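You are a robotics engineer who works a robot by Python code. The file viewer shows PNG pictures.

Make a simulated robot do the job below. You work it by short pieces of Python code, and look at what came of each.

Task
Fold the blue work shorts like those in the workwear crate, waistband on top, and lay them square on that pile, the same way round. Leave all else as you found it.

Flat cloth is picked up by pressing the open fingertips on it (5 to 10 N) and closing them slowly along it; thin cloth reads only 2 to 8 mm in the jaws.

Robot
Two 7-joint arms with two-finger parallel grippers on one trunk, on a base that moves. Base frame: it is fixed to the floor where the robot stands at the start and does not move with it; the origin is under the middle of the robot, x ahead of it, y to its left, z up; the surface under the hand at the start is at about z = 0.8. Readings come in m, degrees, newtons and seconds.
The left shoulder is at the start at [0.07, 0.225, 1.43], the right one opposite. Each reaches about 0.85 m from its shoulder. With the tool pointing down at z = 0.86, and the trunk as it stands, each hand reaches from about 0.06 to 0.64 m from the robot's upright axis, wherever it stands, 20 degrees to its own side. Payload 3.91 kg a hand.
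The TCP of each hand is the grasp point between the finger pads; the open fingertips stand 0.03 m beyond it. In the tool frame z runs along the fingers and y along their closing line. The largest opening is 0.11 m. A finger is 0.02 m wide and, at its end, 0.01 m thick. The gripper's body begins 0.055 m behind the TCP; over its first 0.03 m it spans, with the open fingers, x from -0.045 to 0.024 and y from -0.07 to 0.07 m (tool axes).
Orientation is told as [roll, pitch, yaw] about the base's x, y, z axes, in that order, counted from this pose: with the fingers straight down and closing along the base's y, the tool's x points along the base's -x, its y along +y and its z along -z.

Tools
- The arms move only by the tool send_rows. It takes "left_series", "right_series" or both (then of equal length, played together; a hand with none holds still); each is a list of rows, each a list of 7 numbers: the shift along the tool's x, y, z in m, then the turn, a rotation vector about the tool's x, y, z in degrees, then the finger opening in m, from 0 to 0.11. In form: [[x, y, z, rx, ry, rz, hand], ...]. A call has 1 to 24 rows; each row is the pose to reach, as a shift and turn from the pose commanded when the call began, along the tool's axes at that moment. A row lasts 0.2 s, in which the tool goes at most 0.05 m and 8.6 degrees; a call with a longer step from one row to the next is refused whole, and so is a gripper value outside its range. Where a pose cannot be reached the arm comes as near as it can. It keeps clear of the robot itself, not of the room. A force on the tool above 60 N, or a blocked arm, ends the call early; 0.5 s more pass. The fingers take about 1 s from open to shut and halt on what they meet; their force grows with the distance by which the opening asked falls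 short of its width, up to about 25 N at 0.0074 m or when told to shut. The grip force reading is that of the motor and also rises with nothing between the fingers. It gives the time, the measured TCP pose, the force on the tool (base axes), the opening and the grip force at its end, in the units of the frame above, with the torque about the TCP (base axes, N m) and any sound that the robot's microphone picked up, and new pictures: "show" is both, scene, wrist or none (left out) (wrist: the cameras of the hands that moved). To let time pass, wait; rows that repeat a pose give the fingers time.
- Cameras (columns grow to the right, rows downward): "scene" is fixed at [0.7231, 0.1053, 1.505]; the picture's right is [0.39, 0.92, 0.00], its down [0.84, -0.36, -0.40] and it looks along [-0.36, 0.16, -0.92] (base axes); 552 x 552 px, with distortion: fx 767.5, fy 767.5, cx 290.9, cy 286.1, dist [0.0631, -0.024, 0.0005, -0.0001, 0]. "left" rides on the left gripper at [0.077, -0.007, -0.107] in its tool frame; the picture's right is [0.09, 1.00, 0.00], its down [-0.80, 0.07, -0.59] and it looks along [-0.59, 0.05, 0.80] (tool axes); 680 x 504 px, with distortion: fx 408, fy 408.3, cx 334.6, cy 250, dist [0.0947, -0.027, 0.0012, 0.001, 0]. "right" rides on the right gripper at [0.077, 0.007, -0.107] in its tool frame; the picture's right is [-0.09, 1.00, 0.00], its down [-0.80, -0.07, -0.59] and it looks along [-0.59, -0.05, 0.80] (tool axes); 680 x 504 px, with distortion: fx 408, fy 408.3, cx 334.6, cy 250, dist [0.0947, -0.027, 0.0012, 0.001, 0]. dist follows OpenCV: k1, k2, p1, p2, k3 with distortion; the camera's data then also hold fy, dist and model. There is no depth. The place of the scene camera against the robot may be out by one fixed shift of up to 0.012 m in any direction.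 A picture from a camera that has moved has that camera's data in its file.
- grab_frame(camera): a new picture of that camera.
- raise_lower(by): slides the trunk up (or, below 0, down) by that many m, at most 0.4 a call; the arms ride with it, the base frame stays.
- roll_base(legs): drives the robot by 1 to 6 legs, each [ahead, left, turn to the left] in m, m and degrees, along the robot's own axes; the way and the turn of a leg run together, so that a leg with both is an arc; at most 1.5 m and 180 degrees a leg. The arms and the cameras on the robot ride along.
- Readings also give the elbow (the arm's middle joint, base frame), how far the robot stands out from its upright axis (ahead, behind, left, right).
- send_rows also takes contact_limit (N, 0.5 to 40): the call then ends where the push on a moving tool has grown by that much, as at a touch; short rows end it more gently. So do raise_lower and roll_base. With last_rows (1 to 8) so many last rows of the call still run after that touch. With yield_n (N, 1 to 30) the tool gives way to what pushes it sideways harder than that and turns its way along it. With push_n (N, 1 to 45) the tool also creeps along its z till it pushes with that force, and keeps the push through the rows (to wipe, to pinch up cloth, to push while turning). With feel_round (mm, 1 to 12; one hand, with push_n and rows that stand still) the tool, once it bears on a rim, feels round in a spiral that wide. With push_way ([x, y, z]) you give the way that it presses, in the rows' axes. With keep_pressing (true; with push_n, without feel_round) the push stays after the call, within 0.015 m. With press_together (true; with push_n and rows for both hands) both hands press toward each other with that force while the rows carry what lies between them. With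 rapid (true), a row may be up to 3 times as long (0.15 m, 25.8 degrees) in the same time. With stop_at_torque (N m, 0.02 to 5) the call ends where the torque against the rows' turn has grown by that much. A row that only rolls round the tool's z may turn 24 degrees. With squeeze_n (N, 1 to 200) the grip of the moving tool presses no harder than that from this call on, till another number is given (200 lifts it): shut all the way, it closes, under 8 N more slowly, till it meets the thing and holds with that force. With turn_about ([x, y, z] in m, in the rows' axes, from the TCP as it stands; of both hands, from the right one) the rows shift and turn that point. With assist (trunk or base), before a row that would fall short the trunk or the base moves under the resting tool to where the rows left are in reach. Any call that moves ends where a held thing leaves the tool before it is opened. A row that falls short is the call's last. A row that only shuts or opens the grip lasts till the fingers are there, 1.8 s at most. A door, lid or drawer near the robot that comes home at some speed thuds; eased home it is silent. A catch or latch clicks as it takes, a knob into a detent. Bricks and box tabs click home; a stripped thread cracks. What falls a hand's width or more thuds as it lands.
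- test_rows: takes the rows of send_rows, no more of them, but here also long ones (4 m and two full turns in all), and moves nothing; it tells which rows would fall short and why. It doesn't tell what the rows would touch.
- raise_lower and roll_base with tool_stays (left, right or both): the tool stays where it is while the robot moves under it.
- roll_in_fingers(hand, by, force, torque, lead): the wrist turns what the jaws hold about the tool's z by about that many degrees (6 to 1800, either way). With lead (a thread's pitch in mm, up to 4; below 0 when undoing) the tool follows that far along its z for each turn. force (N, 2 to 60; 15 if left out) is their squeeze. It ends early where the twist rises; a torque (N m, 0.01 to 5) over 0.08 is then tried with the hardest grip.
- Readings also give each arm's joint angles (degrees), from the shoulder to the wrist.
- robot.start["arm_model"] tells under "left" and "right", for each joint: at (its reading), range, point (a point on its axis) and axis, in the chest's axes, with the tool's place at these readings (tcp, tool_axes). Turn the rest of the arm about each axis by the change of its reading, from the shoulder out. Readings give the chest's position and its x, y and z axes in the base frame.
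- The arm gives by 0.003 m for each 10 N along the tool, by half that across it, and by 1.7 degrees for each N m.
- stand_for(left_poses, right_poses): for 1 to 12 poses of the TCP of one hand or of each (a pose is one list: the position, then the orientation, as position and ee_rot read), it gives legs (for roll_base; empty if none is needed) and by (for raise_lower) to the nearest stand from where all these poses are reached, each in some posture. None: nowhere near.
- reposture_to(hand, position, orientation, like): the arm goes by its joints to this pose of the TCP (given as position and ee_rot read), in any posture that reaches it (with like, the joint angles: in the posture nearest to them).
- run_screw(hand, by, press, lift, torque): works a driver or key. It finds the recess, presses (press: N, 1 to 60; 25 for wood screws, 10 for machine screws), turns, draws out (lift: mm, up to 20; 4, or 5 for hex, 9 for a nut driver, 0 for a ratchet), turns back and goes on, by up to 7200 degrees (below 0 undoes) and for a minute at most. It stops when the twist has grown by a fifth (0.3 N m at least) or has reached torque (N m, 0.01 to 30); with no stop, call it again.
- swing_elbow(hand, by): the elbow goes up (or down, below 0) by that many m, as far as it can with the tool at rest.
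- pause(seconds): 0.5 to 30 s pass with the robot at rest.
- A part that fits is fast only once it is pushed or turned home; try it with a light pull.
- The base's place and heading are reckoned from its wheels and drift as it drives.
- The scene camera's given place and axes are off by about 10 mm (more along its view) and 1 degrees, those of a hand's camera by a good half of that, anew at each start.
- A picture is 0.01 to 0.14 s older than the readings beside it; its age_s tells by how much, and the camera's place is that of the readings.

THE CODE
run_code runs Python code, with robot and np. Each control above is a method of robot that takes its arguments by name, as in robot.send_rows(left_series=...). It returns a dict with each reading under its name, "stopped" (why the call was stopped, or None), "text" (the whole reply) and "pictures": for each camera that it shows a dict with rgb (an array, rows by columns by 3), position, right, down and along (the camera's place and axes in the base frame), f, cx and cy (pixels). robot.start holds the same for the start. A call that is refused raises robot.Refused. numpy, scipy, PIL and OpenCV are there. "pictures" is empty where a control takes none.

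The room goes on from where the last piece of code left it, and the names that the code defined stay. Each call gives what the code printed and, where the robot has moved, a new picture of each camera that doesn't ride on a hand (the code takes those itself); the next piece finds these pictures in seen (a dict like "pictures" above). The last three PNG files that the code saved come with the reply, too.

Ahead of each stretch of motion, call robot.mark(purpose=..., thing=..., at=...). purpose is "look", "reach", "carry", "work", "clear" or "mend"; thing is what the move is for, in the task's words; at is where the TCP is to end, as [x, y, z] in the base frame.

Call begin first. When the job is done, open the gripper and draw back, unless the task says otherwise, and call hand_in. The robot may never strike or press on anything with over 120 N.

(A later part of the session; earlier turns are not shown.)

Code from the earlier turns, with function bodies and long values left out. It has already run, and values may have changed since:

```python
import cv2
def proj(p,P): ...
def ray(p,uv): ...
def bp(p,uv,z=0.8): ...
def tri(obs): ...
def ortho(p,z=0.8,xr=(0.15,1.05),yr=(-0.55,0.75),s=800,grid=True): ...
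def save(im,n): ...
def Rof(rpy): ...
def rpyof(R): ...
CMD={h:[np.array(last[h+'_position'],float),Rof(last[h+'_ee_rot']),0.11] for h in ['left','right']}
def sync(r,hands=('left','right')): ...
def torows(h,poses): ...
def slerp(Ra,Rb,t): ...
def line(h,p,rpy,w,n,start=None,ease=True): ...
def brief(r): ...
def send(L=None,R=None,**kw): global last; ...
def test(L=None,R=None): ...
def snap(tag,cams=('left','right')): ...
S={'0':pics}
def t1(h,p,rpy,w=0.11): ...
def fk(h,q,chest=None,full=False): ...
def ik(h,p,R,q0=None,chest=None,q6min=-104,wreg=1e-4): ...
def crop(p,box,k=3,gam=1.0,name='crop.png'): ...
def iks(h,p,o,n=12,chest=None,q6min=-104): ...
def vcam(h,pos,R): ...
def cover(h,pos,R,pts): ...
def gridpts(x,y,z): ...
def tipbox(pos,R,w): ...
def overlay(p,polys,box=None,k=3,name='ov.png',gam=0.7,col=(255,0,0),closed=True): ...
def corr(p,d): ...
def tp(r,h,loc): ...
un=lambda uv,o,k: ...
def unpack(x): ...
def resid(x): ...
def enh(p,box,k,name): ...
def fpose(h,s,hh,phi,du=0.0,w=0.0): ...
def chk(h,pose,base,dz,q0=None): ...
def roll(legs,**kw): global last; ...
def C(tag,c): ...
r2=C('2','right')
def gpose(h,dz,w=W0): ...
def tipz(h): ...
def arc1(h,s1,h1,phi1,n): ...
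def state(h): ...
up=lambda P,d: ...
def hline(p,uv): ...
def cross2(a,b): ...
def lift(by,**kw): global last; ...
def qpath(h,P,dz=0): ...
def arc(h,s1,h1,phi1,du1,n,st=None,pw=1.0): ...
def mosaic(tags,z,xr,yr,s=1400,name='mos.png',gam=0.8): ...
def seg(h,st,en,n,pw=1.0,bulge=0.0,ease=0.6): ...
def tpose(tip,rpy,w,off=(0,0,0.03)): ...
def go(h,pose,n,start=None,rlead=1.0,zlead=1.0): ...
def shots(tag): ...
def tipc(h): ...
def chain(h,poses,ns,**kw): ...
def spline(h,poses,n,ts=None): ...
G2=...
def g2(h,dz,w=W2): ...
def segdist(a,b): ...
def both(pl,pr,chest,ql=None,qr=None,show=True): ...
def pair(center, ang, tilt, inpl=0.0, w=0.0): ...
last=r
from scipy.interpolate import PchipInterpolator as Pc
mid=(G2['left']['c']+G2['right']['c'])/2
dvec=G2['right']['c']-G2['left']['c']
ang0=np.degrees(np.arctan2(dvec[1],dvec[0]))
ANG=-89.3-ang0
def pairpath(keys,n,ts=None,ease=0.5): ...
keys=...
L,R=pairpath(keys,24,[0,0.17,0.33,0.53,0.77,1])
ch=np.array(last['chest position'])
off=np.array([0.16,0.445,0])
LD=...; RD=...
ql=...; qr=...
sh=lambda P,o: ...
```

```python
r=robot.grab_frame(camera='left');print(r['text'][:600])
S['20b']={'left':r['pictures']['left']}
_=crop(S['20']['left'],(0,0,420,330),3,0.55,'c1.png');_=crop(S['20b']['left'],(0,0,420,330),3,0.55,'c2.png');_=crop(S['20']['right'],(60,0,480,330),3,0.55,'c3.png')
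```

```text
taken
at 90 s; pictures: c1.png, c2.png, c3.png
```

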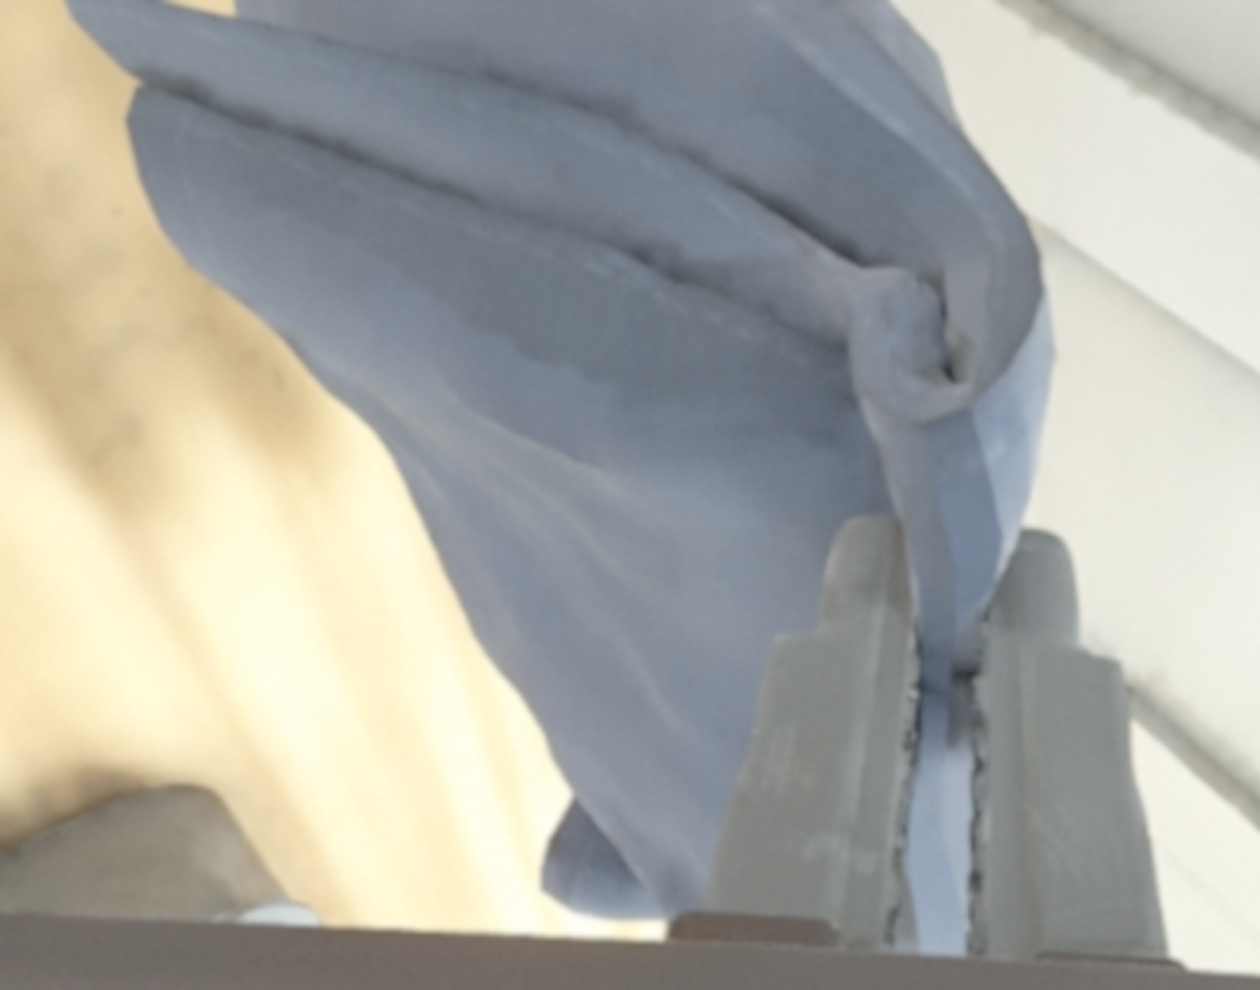

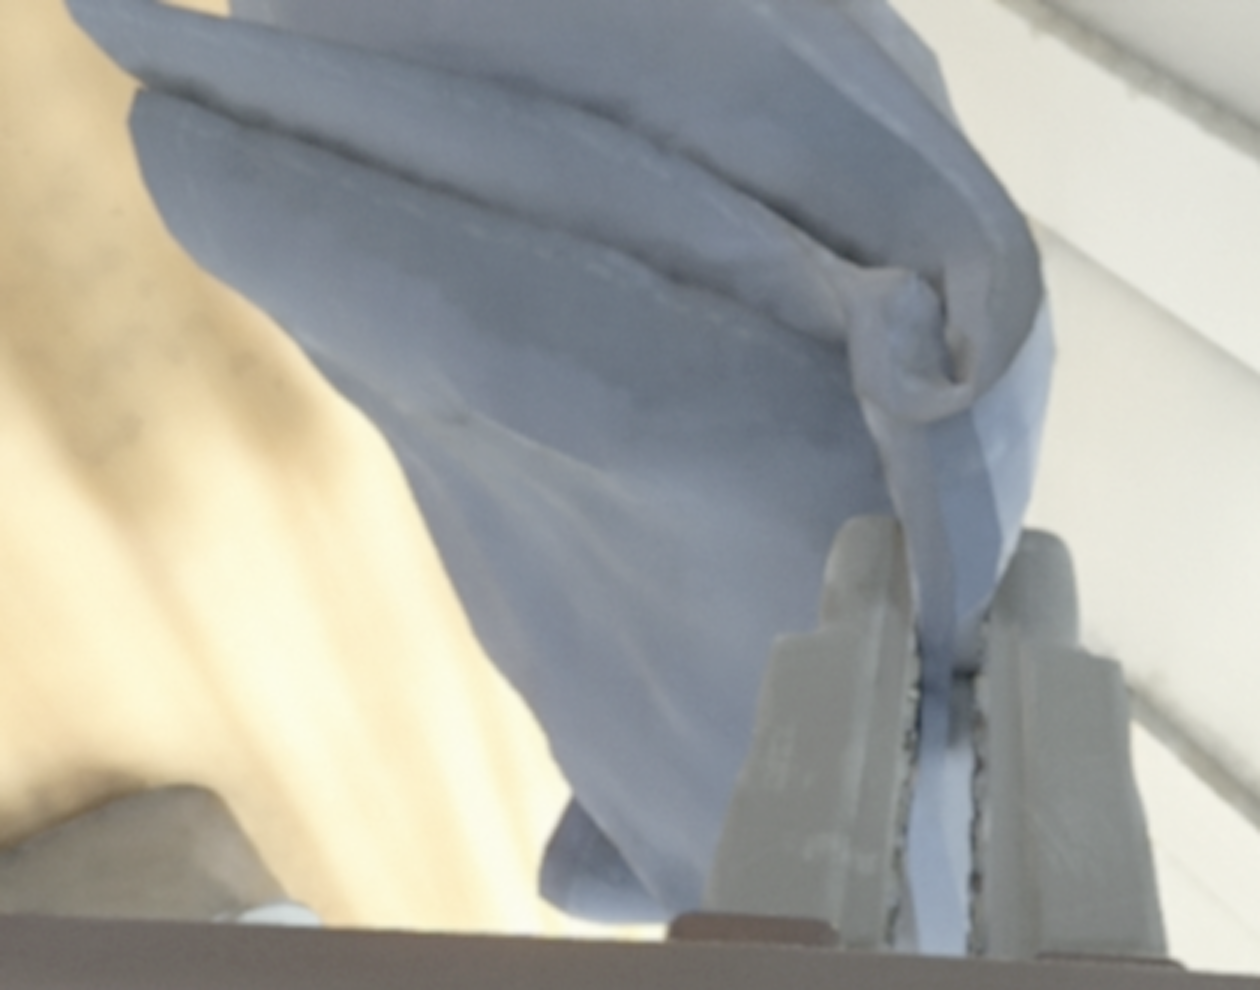

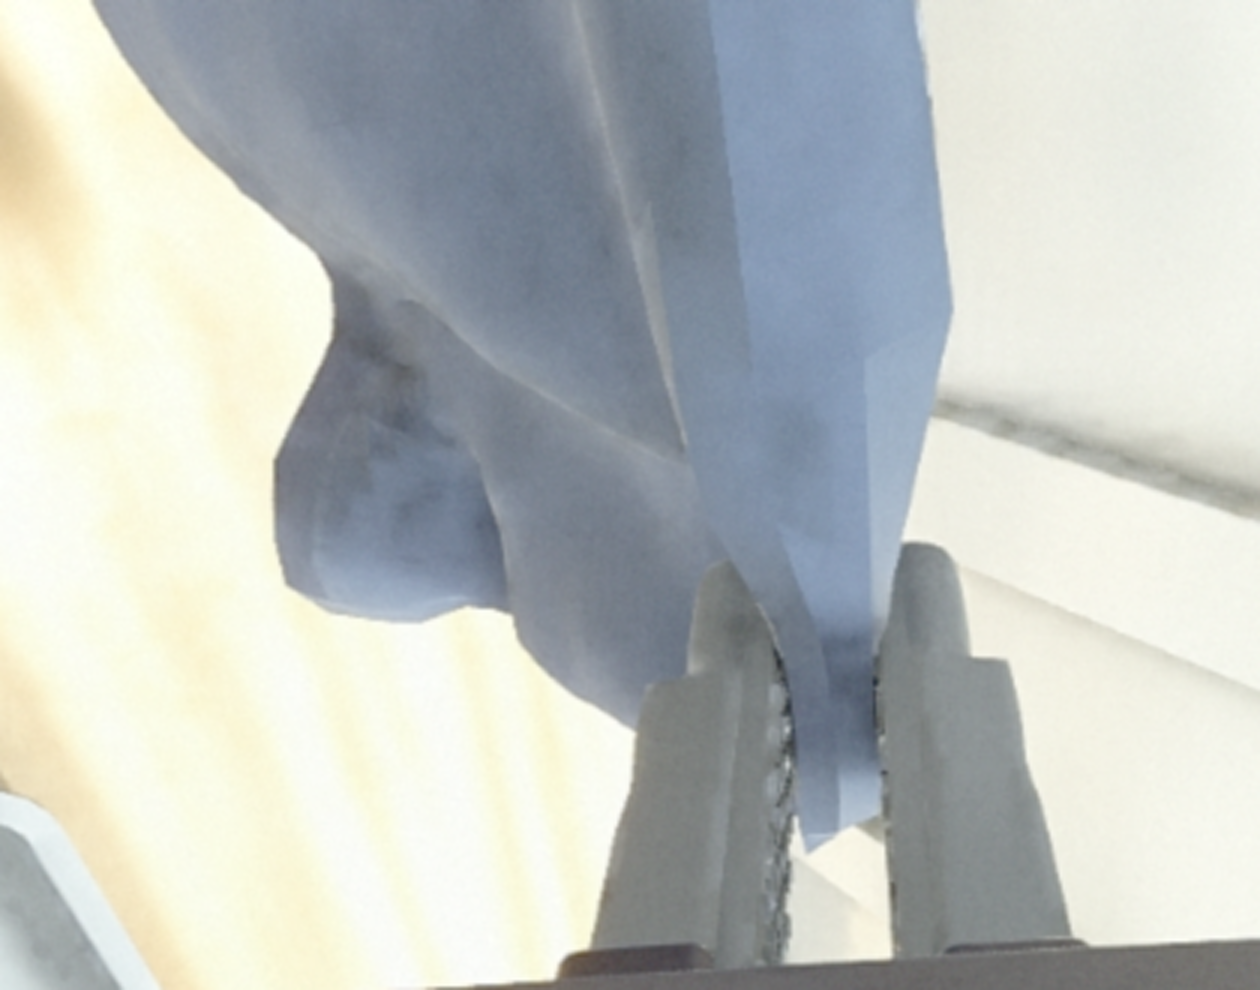

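```python
r=roll([[-0.16,-0.441,0.0]]);print(tipz('left'),tipz('right'));shots('21')
```

```text
stopped None clock 93.4
left [0.6136, -0.1834, 1.1682] [43.2, -11.7, -100.0] F [0.5, -2.5, -1.0] w 0.0065 g 14.7 q [-3.3, -6.8, -0.9, 124.0, -43.8, -75.4, -51.1] el [0.185, -0.099, 1.143]
right [0.6187, -0.4029, 1.1662] [41.8, -1.1, -90.7] F [-0.4, 2.2, -1.2] w 0.0104 g 24.6 q [16.3, 26.7, -47.3, 121.8, 45.6, -85.3, 97.1] el [0.275, -0.634, 1.182]
base [0.1121, -0.2871, 0.0] chest [0.1175, -0.289, 1.4417]
[ 0.6338 -0.1834  1.1459] [ 0.6381 -0.3956  1.1444]
at 94 s; pictures: scene, left_21.png, right_21.png
```

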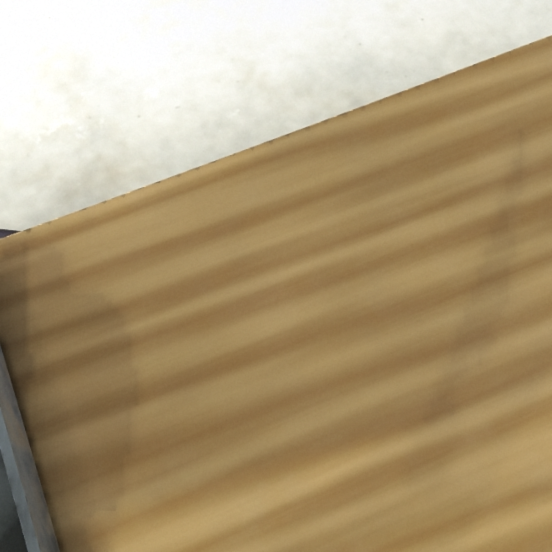

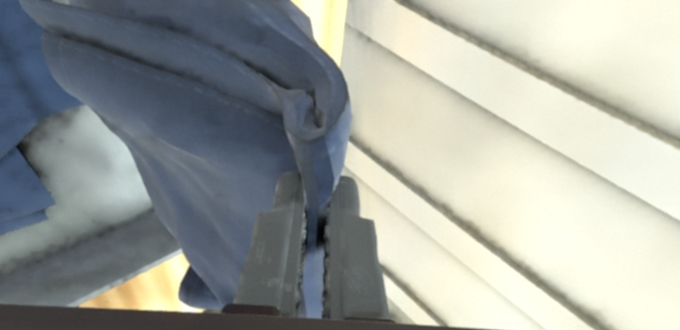

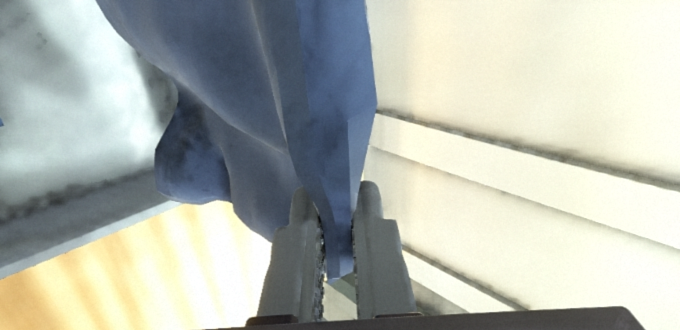

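```python
r1c=C('1','right');l21=C('21','left');r21=C('21','right')
for z in (0.815,0.82,0.825):
    print(z,'old',bp(r1c,[(271,274),(257,277),(301,240)],z)[:,:2].round(4).tolist(),'new',bp(l21,[(54,203),(47,218),(17,146)],z)[:,:2].round(4).tolist())
print('pile top at .828',bp(r1c,[(457,139),(354,246),(119,216),(330,239)],0.828),bp(r2,[(45,213),(268,277)],0.828))
print('right rim old',bp(r1c,[(0,300),(60,312)],0.88),'new',bp(l21,[(80,303),(180,251)],0.88),bp(r21,[(0,279),(175,203)],0.88))
a=ortho(r1c,0.82,(0.4,0.8),(-0.6,-0.2),1500);b=ortho(l21,0.82,(0.4,0.8),(-0.6,-0.2),1500);save(np.hstack([a,b]),'cmp.png')
```

```text
0.815 old [[0.5731, -0.4271], [0.5589, -0.4403], [0.5718, -0.3555]] new [[0.5646, -0.4295], [0.5517, -0.4449], [0.5641, -0.3556]]
0.82 old [[0.5694, -0.4228], [0.5554, -0.4358], [0.5681, -0.3521]] new [[0.5645, -0.4252], [0.5518, -0.4404], [0.564, -0.3522]]
0.825 old [[0.5657, -0.4185], [0.5518, -0.4314], [0.5644, -0.3488]] new [[0.5644, -0.421], [0.5519, -0.436], [0.5639, -0.3488]]
pile top at .828 [[ 0.6286 -0.1392  0.828 ]
 [ 0.6342 -0.3224  0.828 ]
 [ 0.3708 -0.4067  0.828 ]
 [ 0.5955 -0.3278  0.828 ]] [[ 0.3728 -0.1441  0.828 ]
 [ 0.6196 -0.1342  0.828 ]]
right rim old [[ 0.312  -0.5068  0.88  ]
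 [ 0.3602 -0.5084  0.88  ]] new [[ 0.5335 -0.517   0.88  ]
 [ 0.6528 -0.5128  0.88  ]] [[ 0.51   -0.5151  0.88  ]
 [ 0.6529 -0.5117  0.88  ]]
at 94 s; pictures: cmp.png
```

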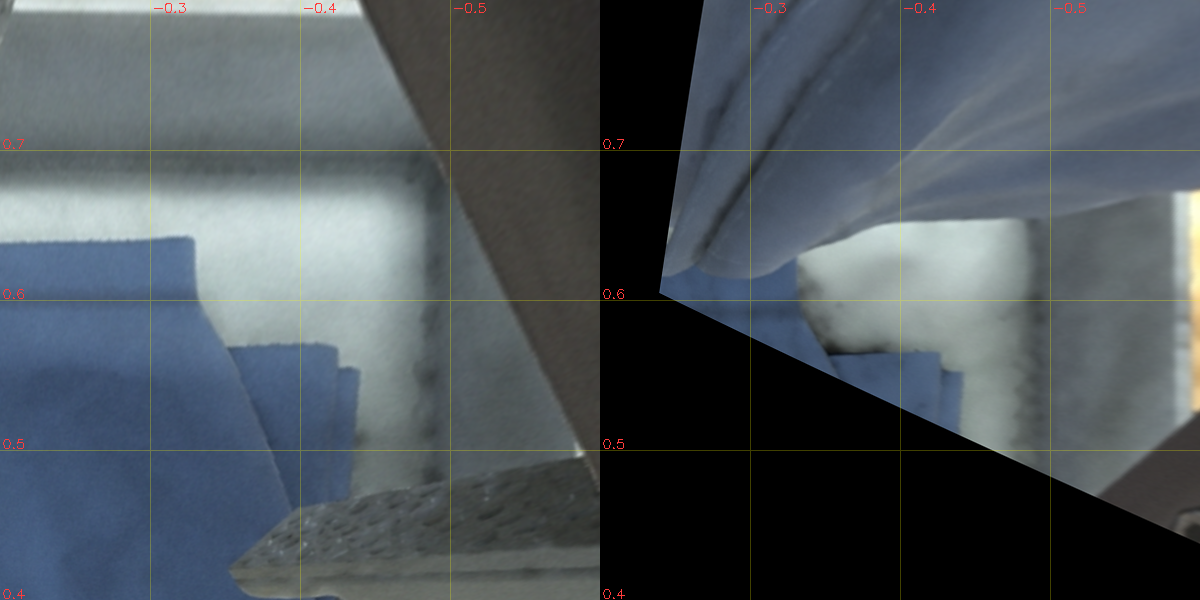

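```python
ZP=0.833;YC=-0.281
c0=(tipz('left')+tipz('right'))/2
L,R=pairpath([[*c0,ANG,42,0,-8],[0.628,-0.284,1.115,ANG,34,-4,-7],[0.620,YC,1.088,ANG,27,-9,-6]],6)
ql=qr=None;ch=np.array(last['chest position'])
for i in (1,3,5): ql,qr=both(L[i],R[i],ch,ql,qr)
r=test(L,R)
if 'short' not in r['text']:
    r=send(L,R);print(tipz('left'),tipz('right'));shots('22')
    _=crop(S['22']['left'],(0,0,440,330),2.5,0.6,'left_22.png');_=crop(S['22']['right'],(0,0,440,330),2.5,0.6,'right_22.png')
```

```text
L [ -2.  -8.  -0. 121. -44. -80. -51.] 0.0 R [ 17.  24. -47. 118.  45. -89.  97.] 0.0 gap 0.217
L [ -0.  -6.  -3. 118. -42. -86. -48.] 0.0 R [ 17.  21. -46. 114.  44. -93.  96.] 0.0 gap 0.215
L [  1.  -4.  -6. 115. -40. -89. -46.] 0.0 R [ 17.  19. -46. 112.  43. -95.  95.] 0.0 gap 0.213
every row is in reach
stopped None clock 98.4
left [0.6048, -0.1788, 1.1143] [27.4, -6.1, -92.4] F [0.2, -0.5, -1.7] w 0.0065 g 14.8 q [0.8, -3.4, -6.6, 115.9, -39.7, -88.9, -45.6] el [0.206, -0.082, 1.143]
right [0.6074, -0.3921, 1.1143] [27.0, -3.8, -91.0] F [-1.6, 1.4, -0.3] w 0.0104 g 24.9 q [17.1, 20.6, -46.4, 112.9, 43.5, -95.6, 95.3] el [0.282, -0.604, 1.173]
base [0.112, -0.2871, 0.0] chest [0.1181, -0.2882, 1.4417]
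[ 0.6184 -0.1741  1.0878] [ 0.6207 -0.3861  1.088 ]
at 99 s; pictures: scene, left_22.png, right_22.png
```

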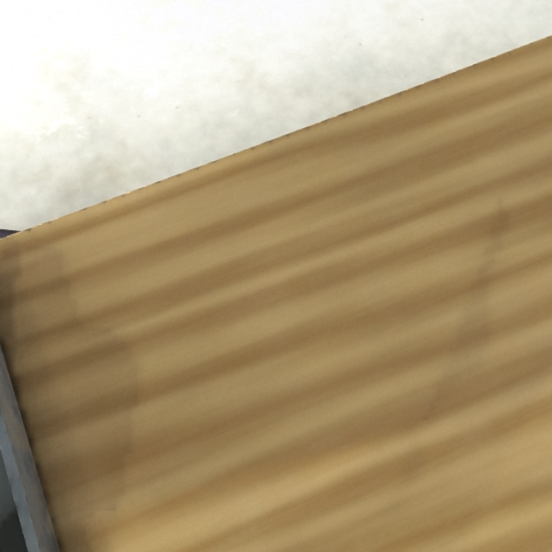

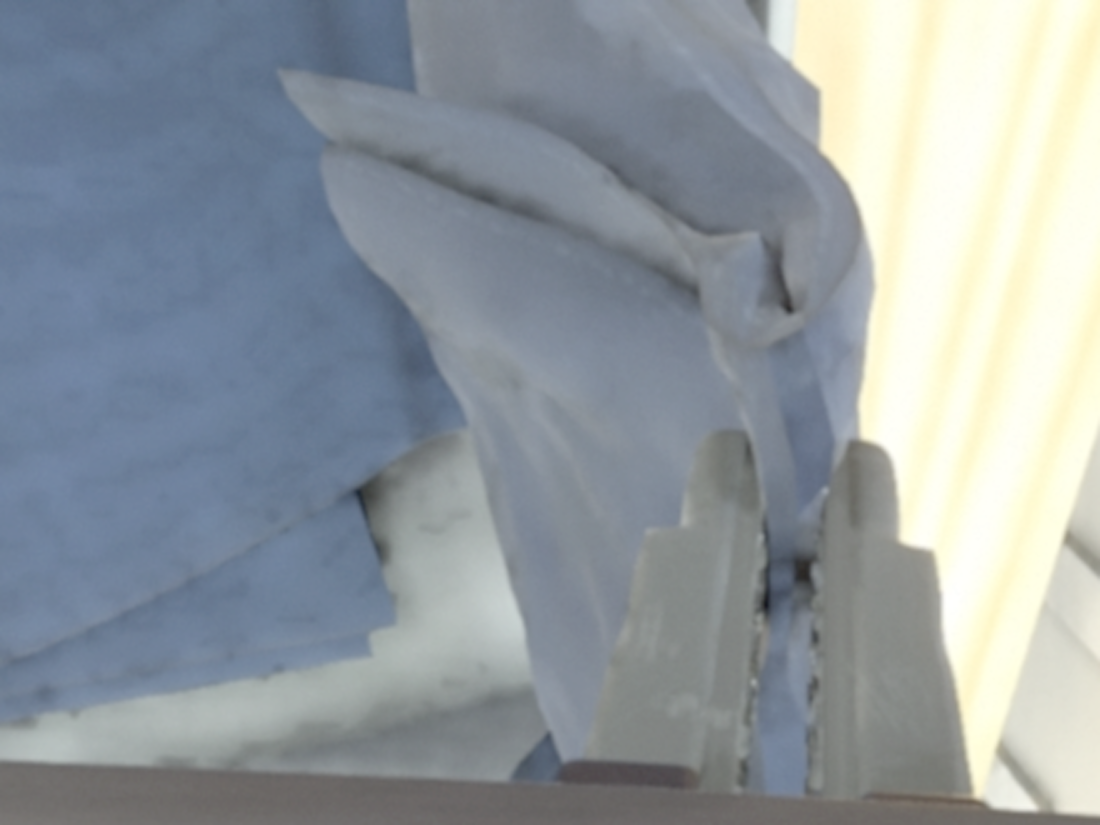

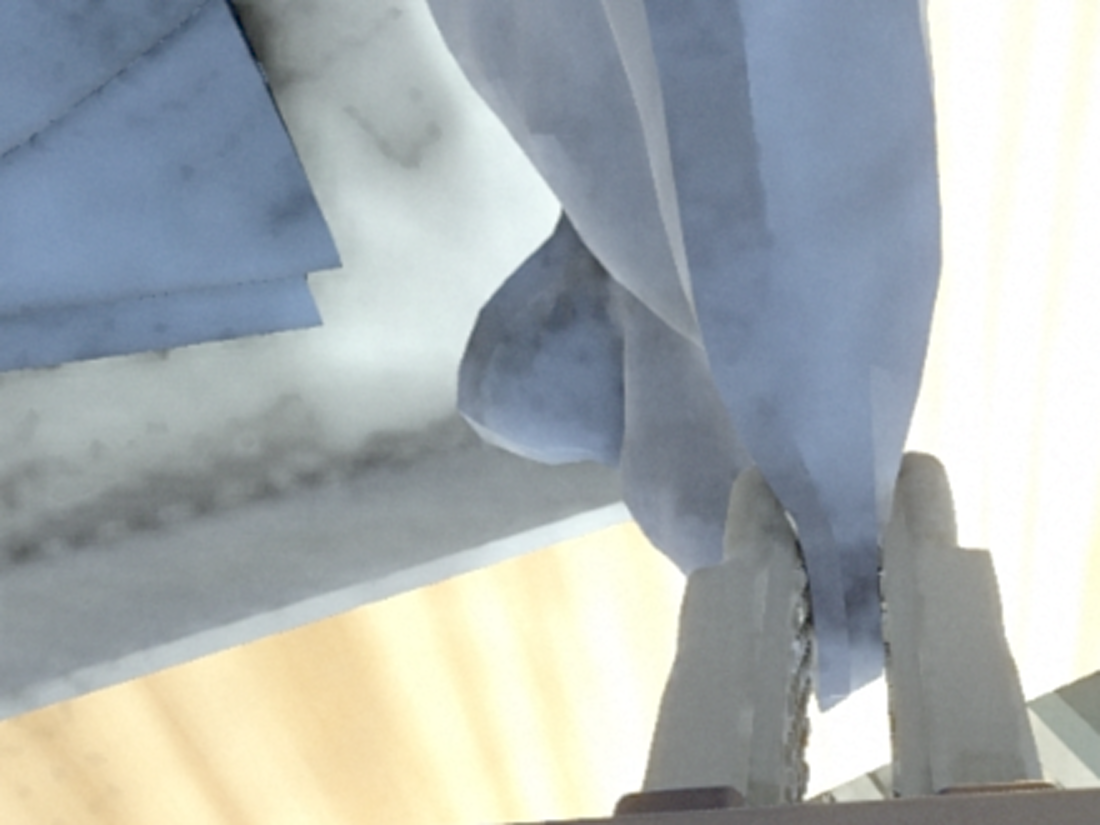

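```python
l22=C('22','left');r22=C('22','right')
for z in (0.835,0.85): print('waist edge',z,bp(l22,[(163,0),(167,38)],z)[:,:2].round(3).tolist())
for z in (0.91,0.925): print('inner hem corners',z,bp(l22,[(112,29),(130,58)],z)[:,:2].round(3).tolist(),'outer',bp(r22,[(184,160),(222,185)],z)[:,:2].round(3).tolist())
print('pile hem corner',tri([(r1c,(271,274)),(l22,(158,249)),(r22,(136,107))]))
print('pile wb seam end',tri([(r1c,(330,239)),(l22,(168,177))]))
print('now',tipz('left'),tipz('right'))
c0=(tipz('left')+tipz('right'))/2
keysD=[[*c0,ANG,27,-9,-6],[0.603,YC,1.058,ANG,27,-9,-6],[0.568,YC,1.024,ANG,27,-9,-6],[0.50,YC,0.958,ANG,26,-9,-6],[0.44,YC,0.897,ANG,25,-9,-6]]
L,R=pairpath(keysD,18,[0,0.13,0.32,0.68,1.0],ease=0.4)
ql=qr=None
for i in (2,6,10,14,17): ql,qr=both(L[i],R[i],ch,ql,qr)
r=test(L,R)
```

```text
waist edge 0.835 [[0.612, -0.18], [0.61, -0.204]]
waist edge 0.85 [[0.61, -0.176], [0.608, -0.2]]
inner hem corners 0.91 [[0.571, -0.176], [0.576, -0.191]] outer [[0.583, -0.44], [0.604, -0.468]]
inner hem corners 0.925 [[0.57, -0.171], [0.575, -0.186]] outer [[0.582, -0.433], [0.602, -0.46]]
pile hem corner (array([ 0.5665, -0.4228,  0.8229]), [array([-1.5,  0.9]), array([ 1. , -0.5]), array([-0.7, -2.2])])
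pile wb seam end (array([ 0.5894, -0.3239,  0.8359]), [array([-0.3,  0.6]), array([-0.3, -0.9])])
now [ 0.6184 -0.1741  1.0878] [ 0.6207 -0.3861  1.088 ]
L [ -3.   3.  -9. 115. -38. -83. -42.] 0.0 R [ 13.  20. -47. 112.  44. -91.  95.] 0.0 gap 0.213
L [-10.  16. -18. 118. -29. -74. -37.] 0.0 R [  6.  24. -51. 114.  47. -84.  98.] 0.0 gap 0.214
L [-14.  30. -31. 119. -13. -66. -36.] 0.0 R [ -2.  26. -55. 114.  49. -76. 100.] 0.0 gap 0.212
L [-15.  37. -42. 117.   3. -59. -39.] 0.0 R [ -8.  27. -57. 111.  48. -68. 104.] 0.0 gap 0.213
L [-16.  38. -47. 114.  10. -56. -41.] 0.0 R [-12.  27. -57. 109.  47. -63. 106.] 0.0 gap 0.213
every row is in reach
at 99 s; pictures: scene
```

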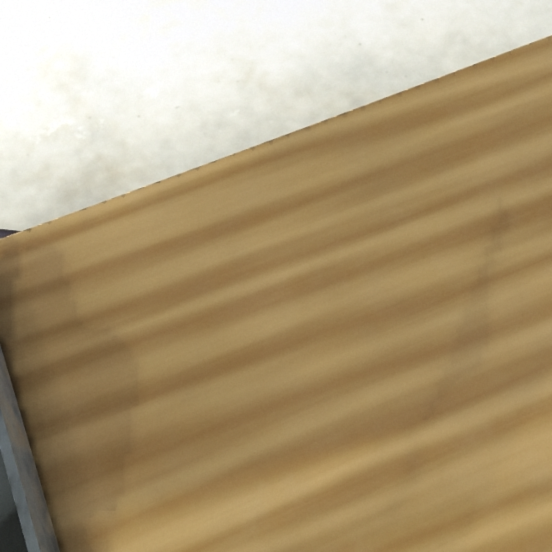

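```python
K=[(c0[0],c0[2],27),(0.650,1.074,29),(0.657,1.053,29),(0.620,1.040,29),(0.596,1.018,29),(0.583,1.000,29),(0.548,0.992,28),(0.505,0.979,27)]
d=np.r_[0,np.cumsum(np.linalg.norm(np.diff(np.array(K)[:,:2],axis=0),axis=1))]
L,R=pairpath([[x,YC,z,ANG,t,-9,-6] for x,z,t in K],22,d/d[-1],ease=0.3)
ql=qr=None
for i in (2,5,10,15,21): ql,qr=both(L[i],R[i],ch,ql,qr)
r=test(L,R)
if 'short' not in r['text']:
    robot.mark(purpose='carry',thing='folded blue work shorts onto the pile in the workwear crate',at=[0.385,-0.39,0.88])
    r=send(L,R);print(tipz('left'),tipz('right'));shots('23')
    _=crop(S['23']['left'],(0,0,680,330),2,0.6,'left_23.png');_=crop(S['23']['right'],(0,0,680,330),2,0.6,'right_23.png')
```

```text
L [  4.   0.  -8. 110. -38. -84. -44.] 0.0 R [ 16.  15. -42. 107.  42. -90.  92.] 0.0 gap 0.212
L [  6.   5. -12. 106. -34. -79. -43.] 0.0 R [ 14.  11. -39. 102.  39. -84.  90.] 0.0 gap 0.212
L [ -3.  13. -17. 113. -30. -74. -39.] 0.0 R [  8.  18. -45. 109.  44. -82.  94.] 0.0 gap 0.213
L [ -8.  22. -24. 116. -21. -69. -37.] 0.0 R [  2.  22. -49. 111.  47. -78.  96.] 0.0 gap 0.212
L [-14.  32. -31. 122. -12. -67. -35.] 0.0 R [  1.  28. -60. 116.  55. -77.  99.] 0.0 gap 0.212
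every row is in reach
stopped None clock 104.2
left [0.4898, -0.1788, 1.0054] [27.4, -6.0, -92.5] F [0.8, -0.2, 0.6] w 0.0065 g 14.6 q [-11.0, 34.4, -34.8, 121.8, -12.8, -66.8, -30.4] el [0.149, 0.097, 1.19]
right [0.4926, -0.3924, 1.0052] [26.9, -3.5, -91.1] F [0.1, 1.7, 0.6] w 0.0104 g 25.1 q [0.0, 28.2, -58.6, 116.3, 57.2, -76.4, 96.1] el [0.196, -0.639, 1.169]
base [0.112, -0.2871, 0.0] chest [0.1161, -0.2874, 1.4417]
[ 0.5034 -0.1741  0.979 ] [ 0.5058 -0.3862  0.9789]
at 105 s; pictures: scene, left_23.png, right_23.png
```

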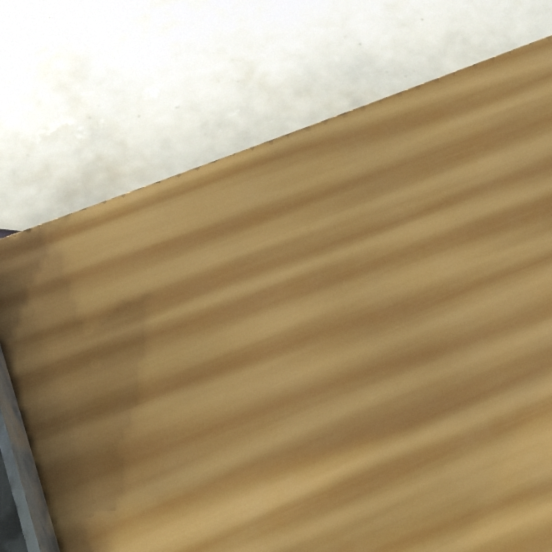

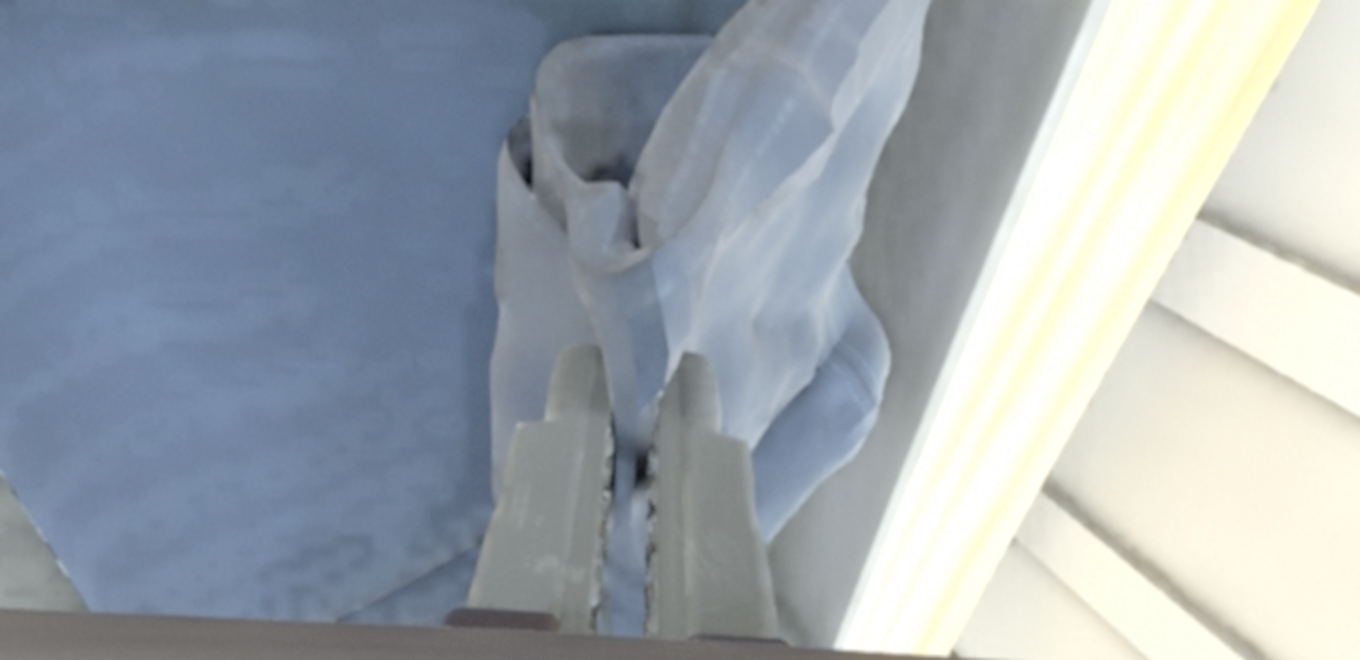

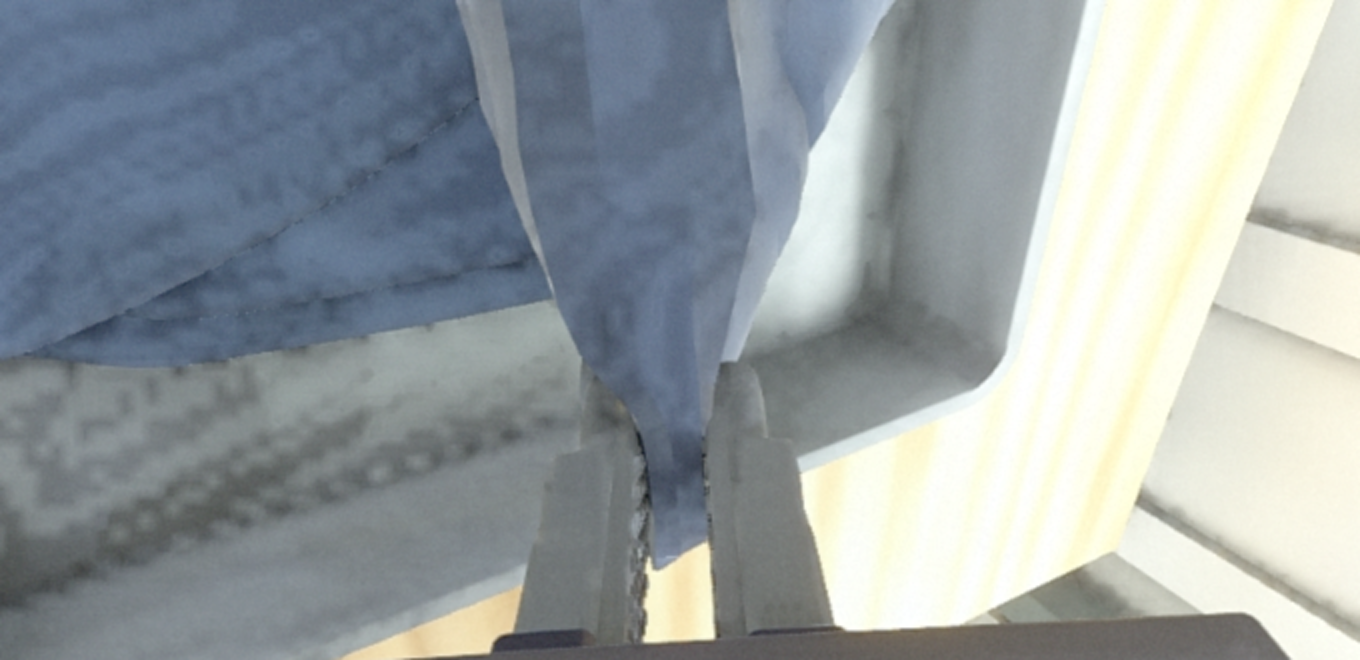

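```python
l23=C('23','left');r23=C('23','right')
for z in (0.825,0.84,0.855): print(z,'waist sil',bp(l23,[(464,0),(456,45),(444,180),(430,222),(385,268)],z)[:,:2].round(3).tolist())
print('leg inner edge',bp(l23,[(300,18),(355,18)],0.84)[:,:2].round(3).tolist(),'leg belly',bp(l23,[(248,130),(247,240)],0.86)[:,:2].round(3).tolist())
print('pile near edge',bp(l23,[(0,237),(45,304)],0.834)[:,:2].round(4).tolist())
_=mosaic([('23','left'),('23','right')],0.836,(0.28,0.74),(-0.54,-0.06),2000,gam=0.6)
```

```text
0.825 waist sil [[0.691, -0.156], [0.696, -0.186], [0.734, -0.318], [0.735, -0.376], [0.686, -0.434]]
0.84 waist sil [[0.677, -0.152], [0.682, -0.18], [0.718, -0.306], [0.718, -0.36], [0.672, -0.414]]
0.855 waist sil [[0.663, -0.148], [0.668, -0.175], [0.701, -0.293], [0.702, -0.343], [0.659, -0.395]]
leg inner edge [[0.555, -0.159], [0.592, -0.16]] leg belly [[0.514, -0.214], [0.509, -0.304]]
pile near edge [[0.3673, -0.2791], [0.3695, -0.3435]]
at 105 s; pictures: mos.png
```

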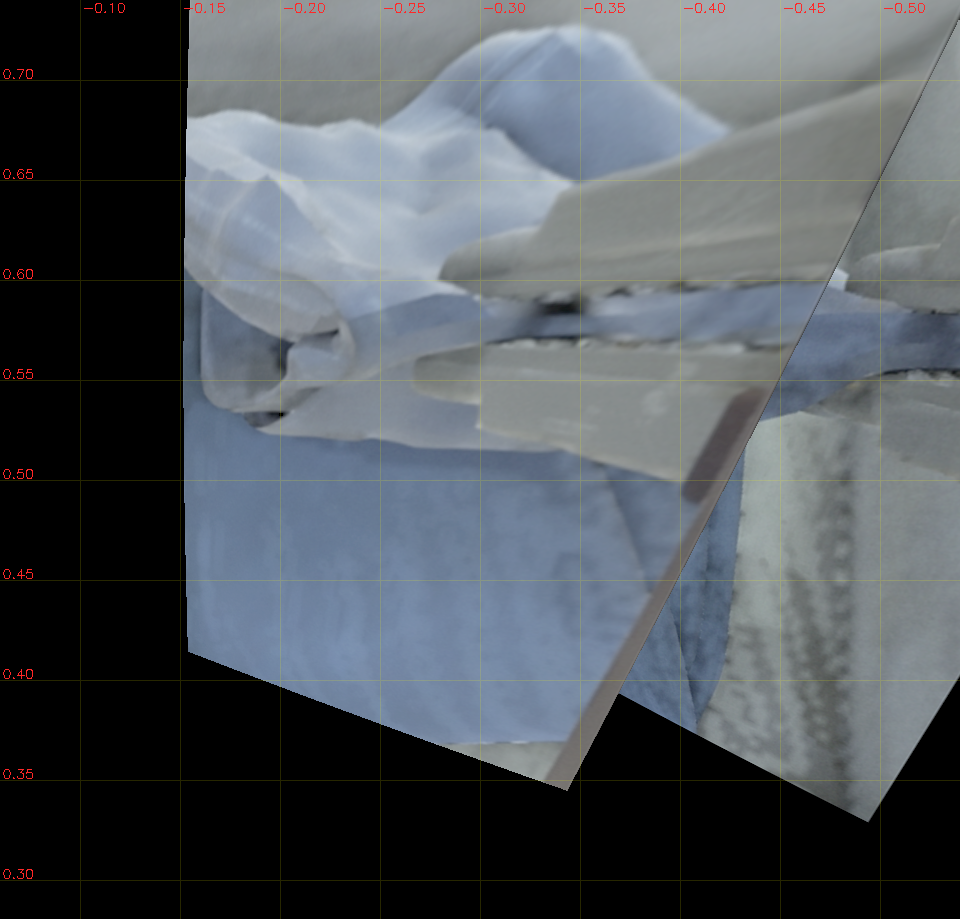

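```python
def enh2(p,box,k,name,lo=None,hi=None):
    im=p['rgb'][box[1]:box[3],box[0]:box[2]].astype(np.uint8)
    lab=cv2.cvtColor(im,cv2.COLOR_RGB2LAB);lab[...,0]=cv2.createCLAHE(3.0,(3,3)).apply(lab[...,0])
    im=cv2.resize(cv2.cvtColor(lab,cv2.COLOR_LAB2RGB),None,fx=k,fy=k,interpolation=cv2.INTER_CUBIC);save(im,name)
enh2(l23,(230,0,490,290),4,'c1.png');enh2(r23,(300,0,500,200),4,'c2.png')
print('right cam sil',[bp(r23,[(448,0),(425,35),(405,72)],z)[:,:2].round(3).tolist() for z in (0.84,0.87,0.90)])
print('left cam sil',[bp(l23,[(444,180),(430,222),(385,268)],z)[:,:2].round(3).tolist() for z in (0.87,0.90)])
```

```text
right cam sil [[[0.667, -0.364], [0.65, -0.382], [0.634, -0.403]], [[0.642, -0.357], [0.627, -0.373], [0.613, -0.392]], [[0.617, -0.35], [0.604, -0.364], [0.592, -0.38]]]
left cam sil [[[0.685, -0.28], [0.685, -0.327], [0.645, -0.375]], [[0.652, -0.254], [0.652, -0.295], [0.617, -0.336]]]
at 105 s; pictures: c1.png, c2.png
```

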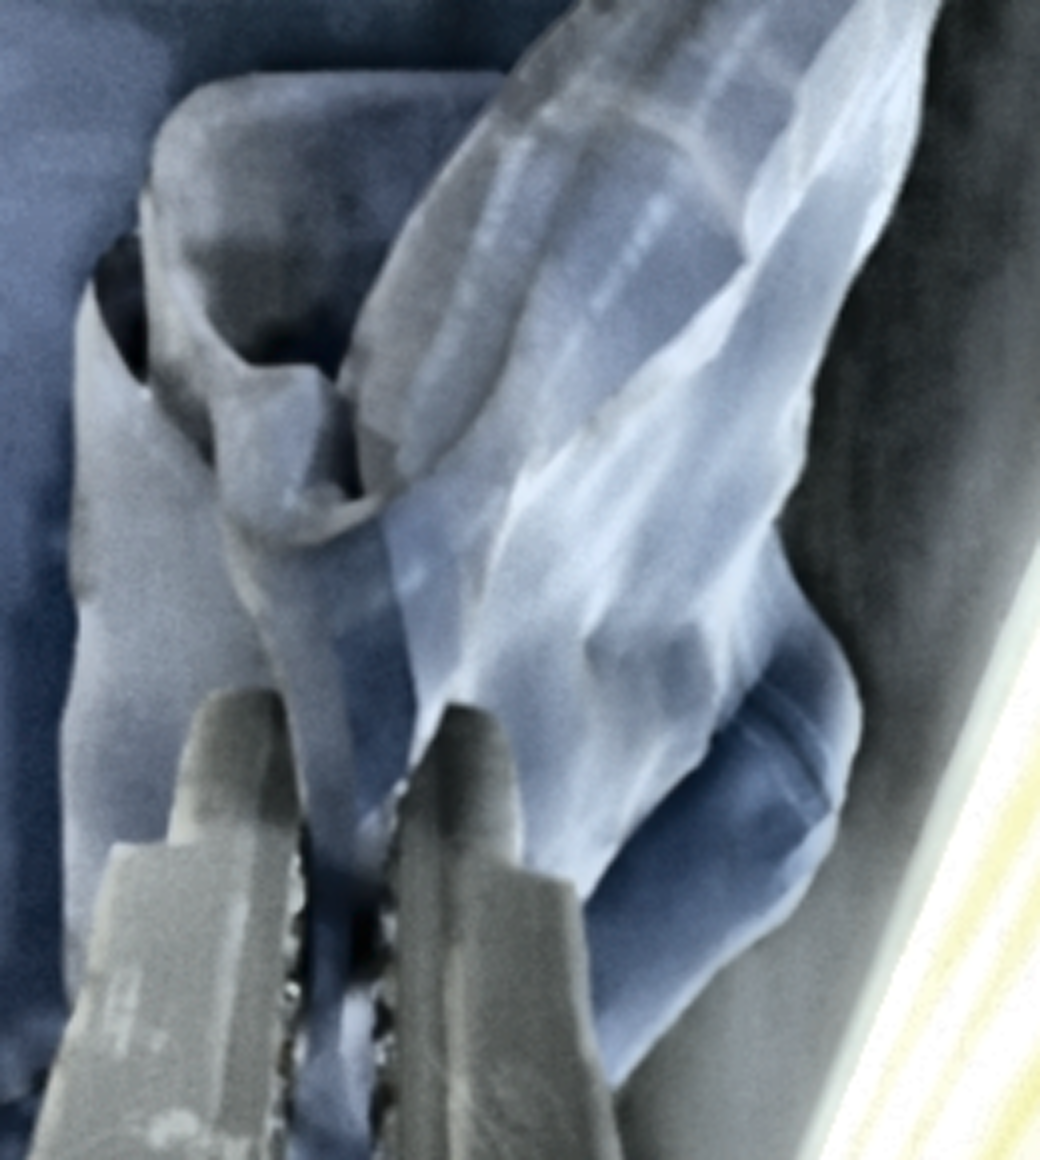

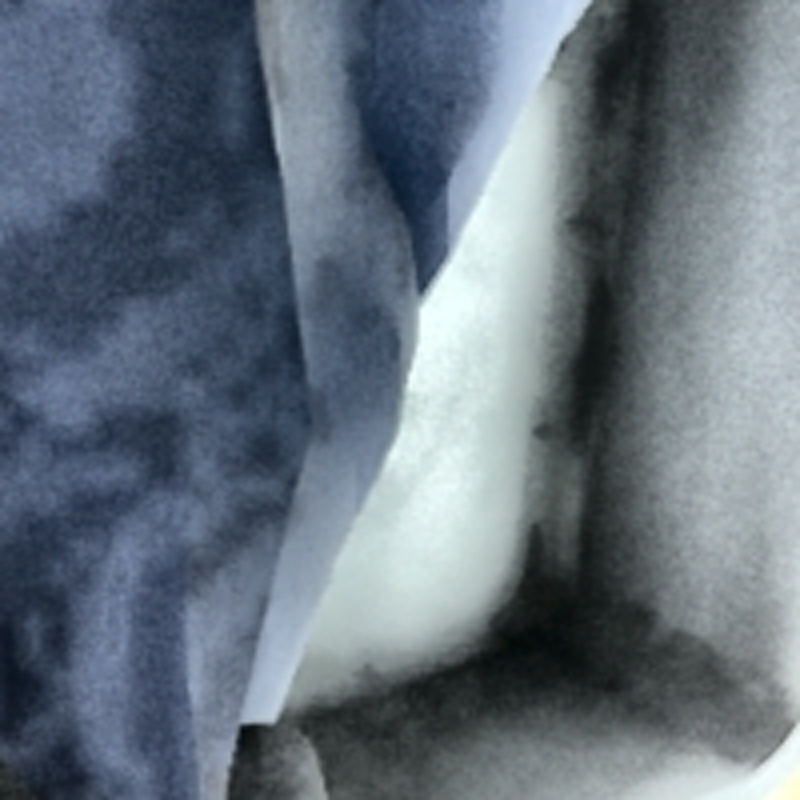

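```python
c0=(tipz('left')+tipz('right'))/2
K=[(c0[0],c0[2],27),(0.462,0.956,27),(0.427,0.918,27),(0.408,0.885,27),(0.398,0.860,27)]
d=np.r_[0,np.cumsum(np.linalg.norm(np.diff(np.array(K)[:,:2],axis=0),axis=1))]
L,R=pairpath([[x,YC,z,ANG,t,-9-3*s_,-6] for (x,z,t),s_ in zip(K,d/d[-1])],14,d/d[-1],ease=0.5)
ql=qr=None
for i in (2,7,13): ql,qr=both(L[i],R[i],ch,ql,qr)
r=test(L,R)
if 'short' not in r['text']:
    r=send(L,R);print(tipz('left'),tipz('right'));shots('24')
    _=crop(S['24']['left'],(0,0,680,330),2,0.6,'left_24.png');_=crop(S['24']['right'],(0,0,680,330),2,0.6,'right_24.png')
    _=mosaic([('24','left'),('24','right')],0.85,(0.28,0.74),(-0.54,-0.06),2000,gam=0.6)
```

```text
L [-11.  40. -42. 123.  -4. -65. -31.] 0.0 R [ -0.  30. -64. 116.  61. -74.  97.] 0.0 gap 0.212
L [ -9.  44. -60. 119.  23. -59. -42.] 0.0 R [ -8.  31. -66. 113.  58. -64. 104.] 0.0 gap 0.212
L [-10.  40. -66. 108.  31. -51. -45.] 0.0 R [-13.  30. -65. 104.  49. -55. 114.] 0.0 gap 0.211
every row is in reach
stopped None clock 108.0
left [0.3831, -0.1804, 0.8864] [27.1, -3.6, -91.1] F [1.6, -0.2, 1.1] w 0.0065 g 15.5 q [-4.3, 41.9, -73.1, 108.3, 31.7, -52.4, -40.2] el [0.169, 0.123, 1.206]
right [0.3852, -0.3924, 0.8864] [26.9, -3.7, -91.2] F [-0.5, -0.1, 1.3] w 0.0104 g 25.1 q [-12.6, 30.6, -65.6, 104.6, 50.0, -54.8, 114.1] el [0.135, -0.65, 1.179]
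base [0.112, -0.2871, 0.0] chest [0.1152, -0.2876, 1.4415]
[ 0.3964 -0.1743  0.8601] [ 0.3984 -0.3864  0.8601]
at 108 s; pictures: scene, left_24.png, right_24.png, mos.png
```

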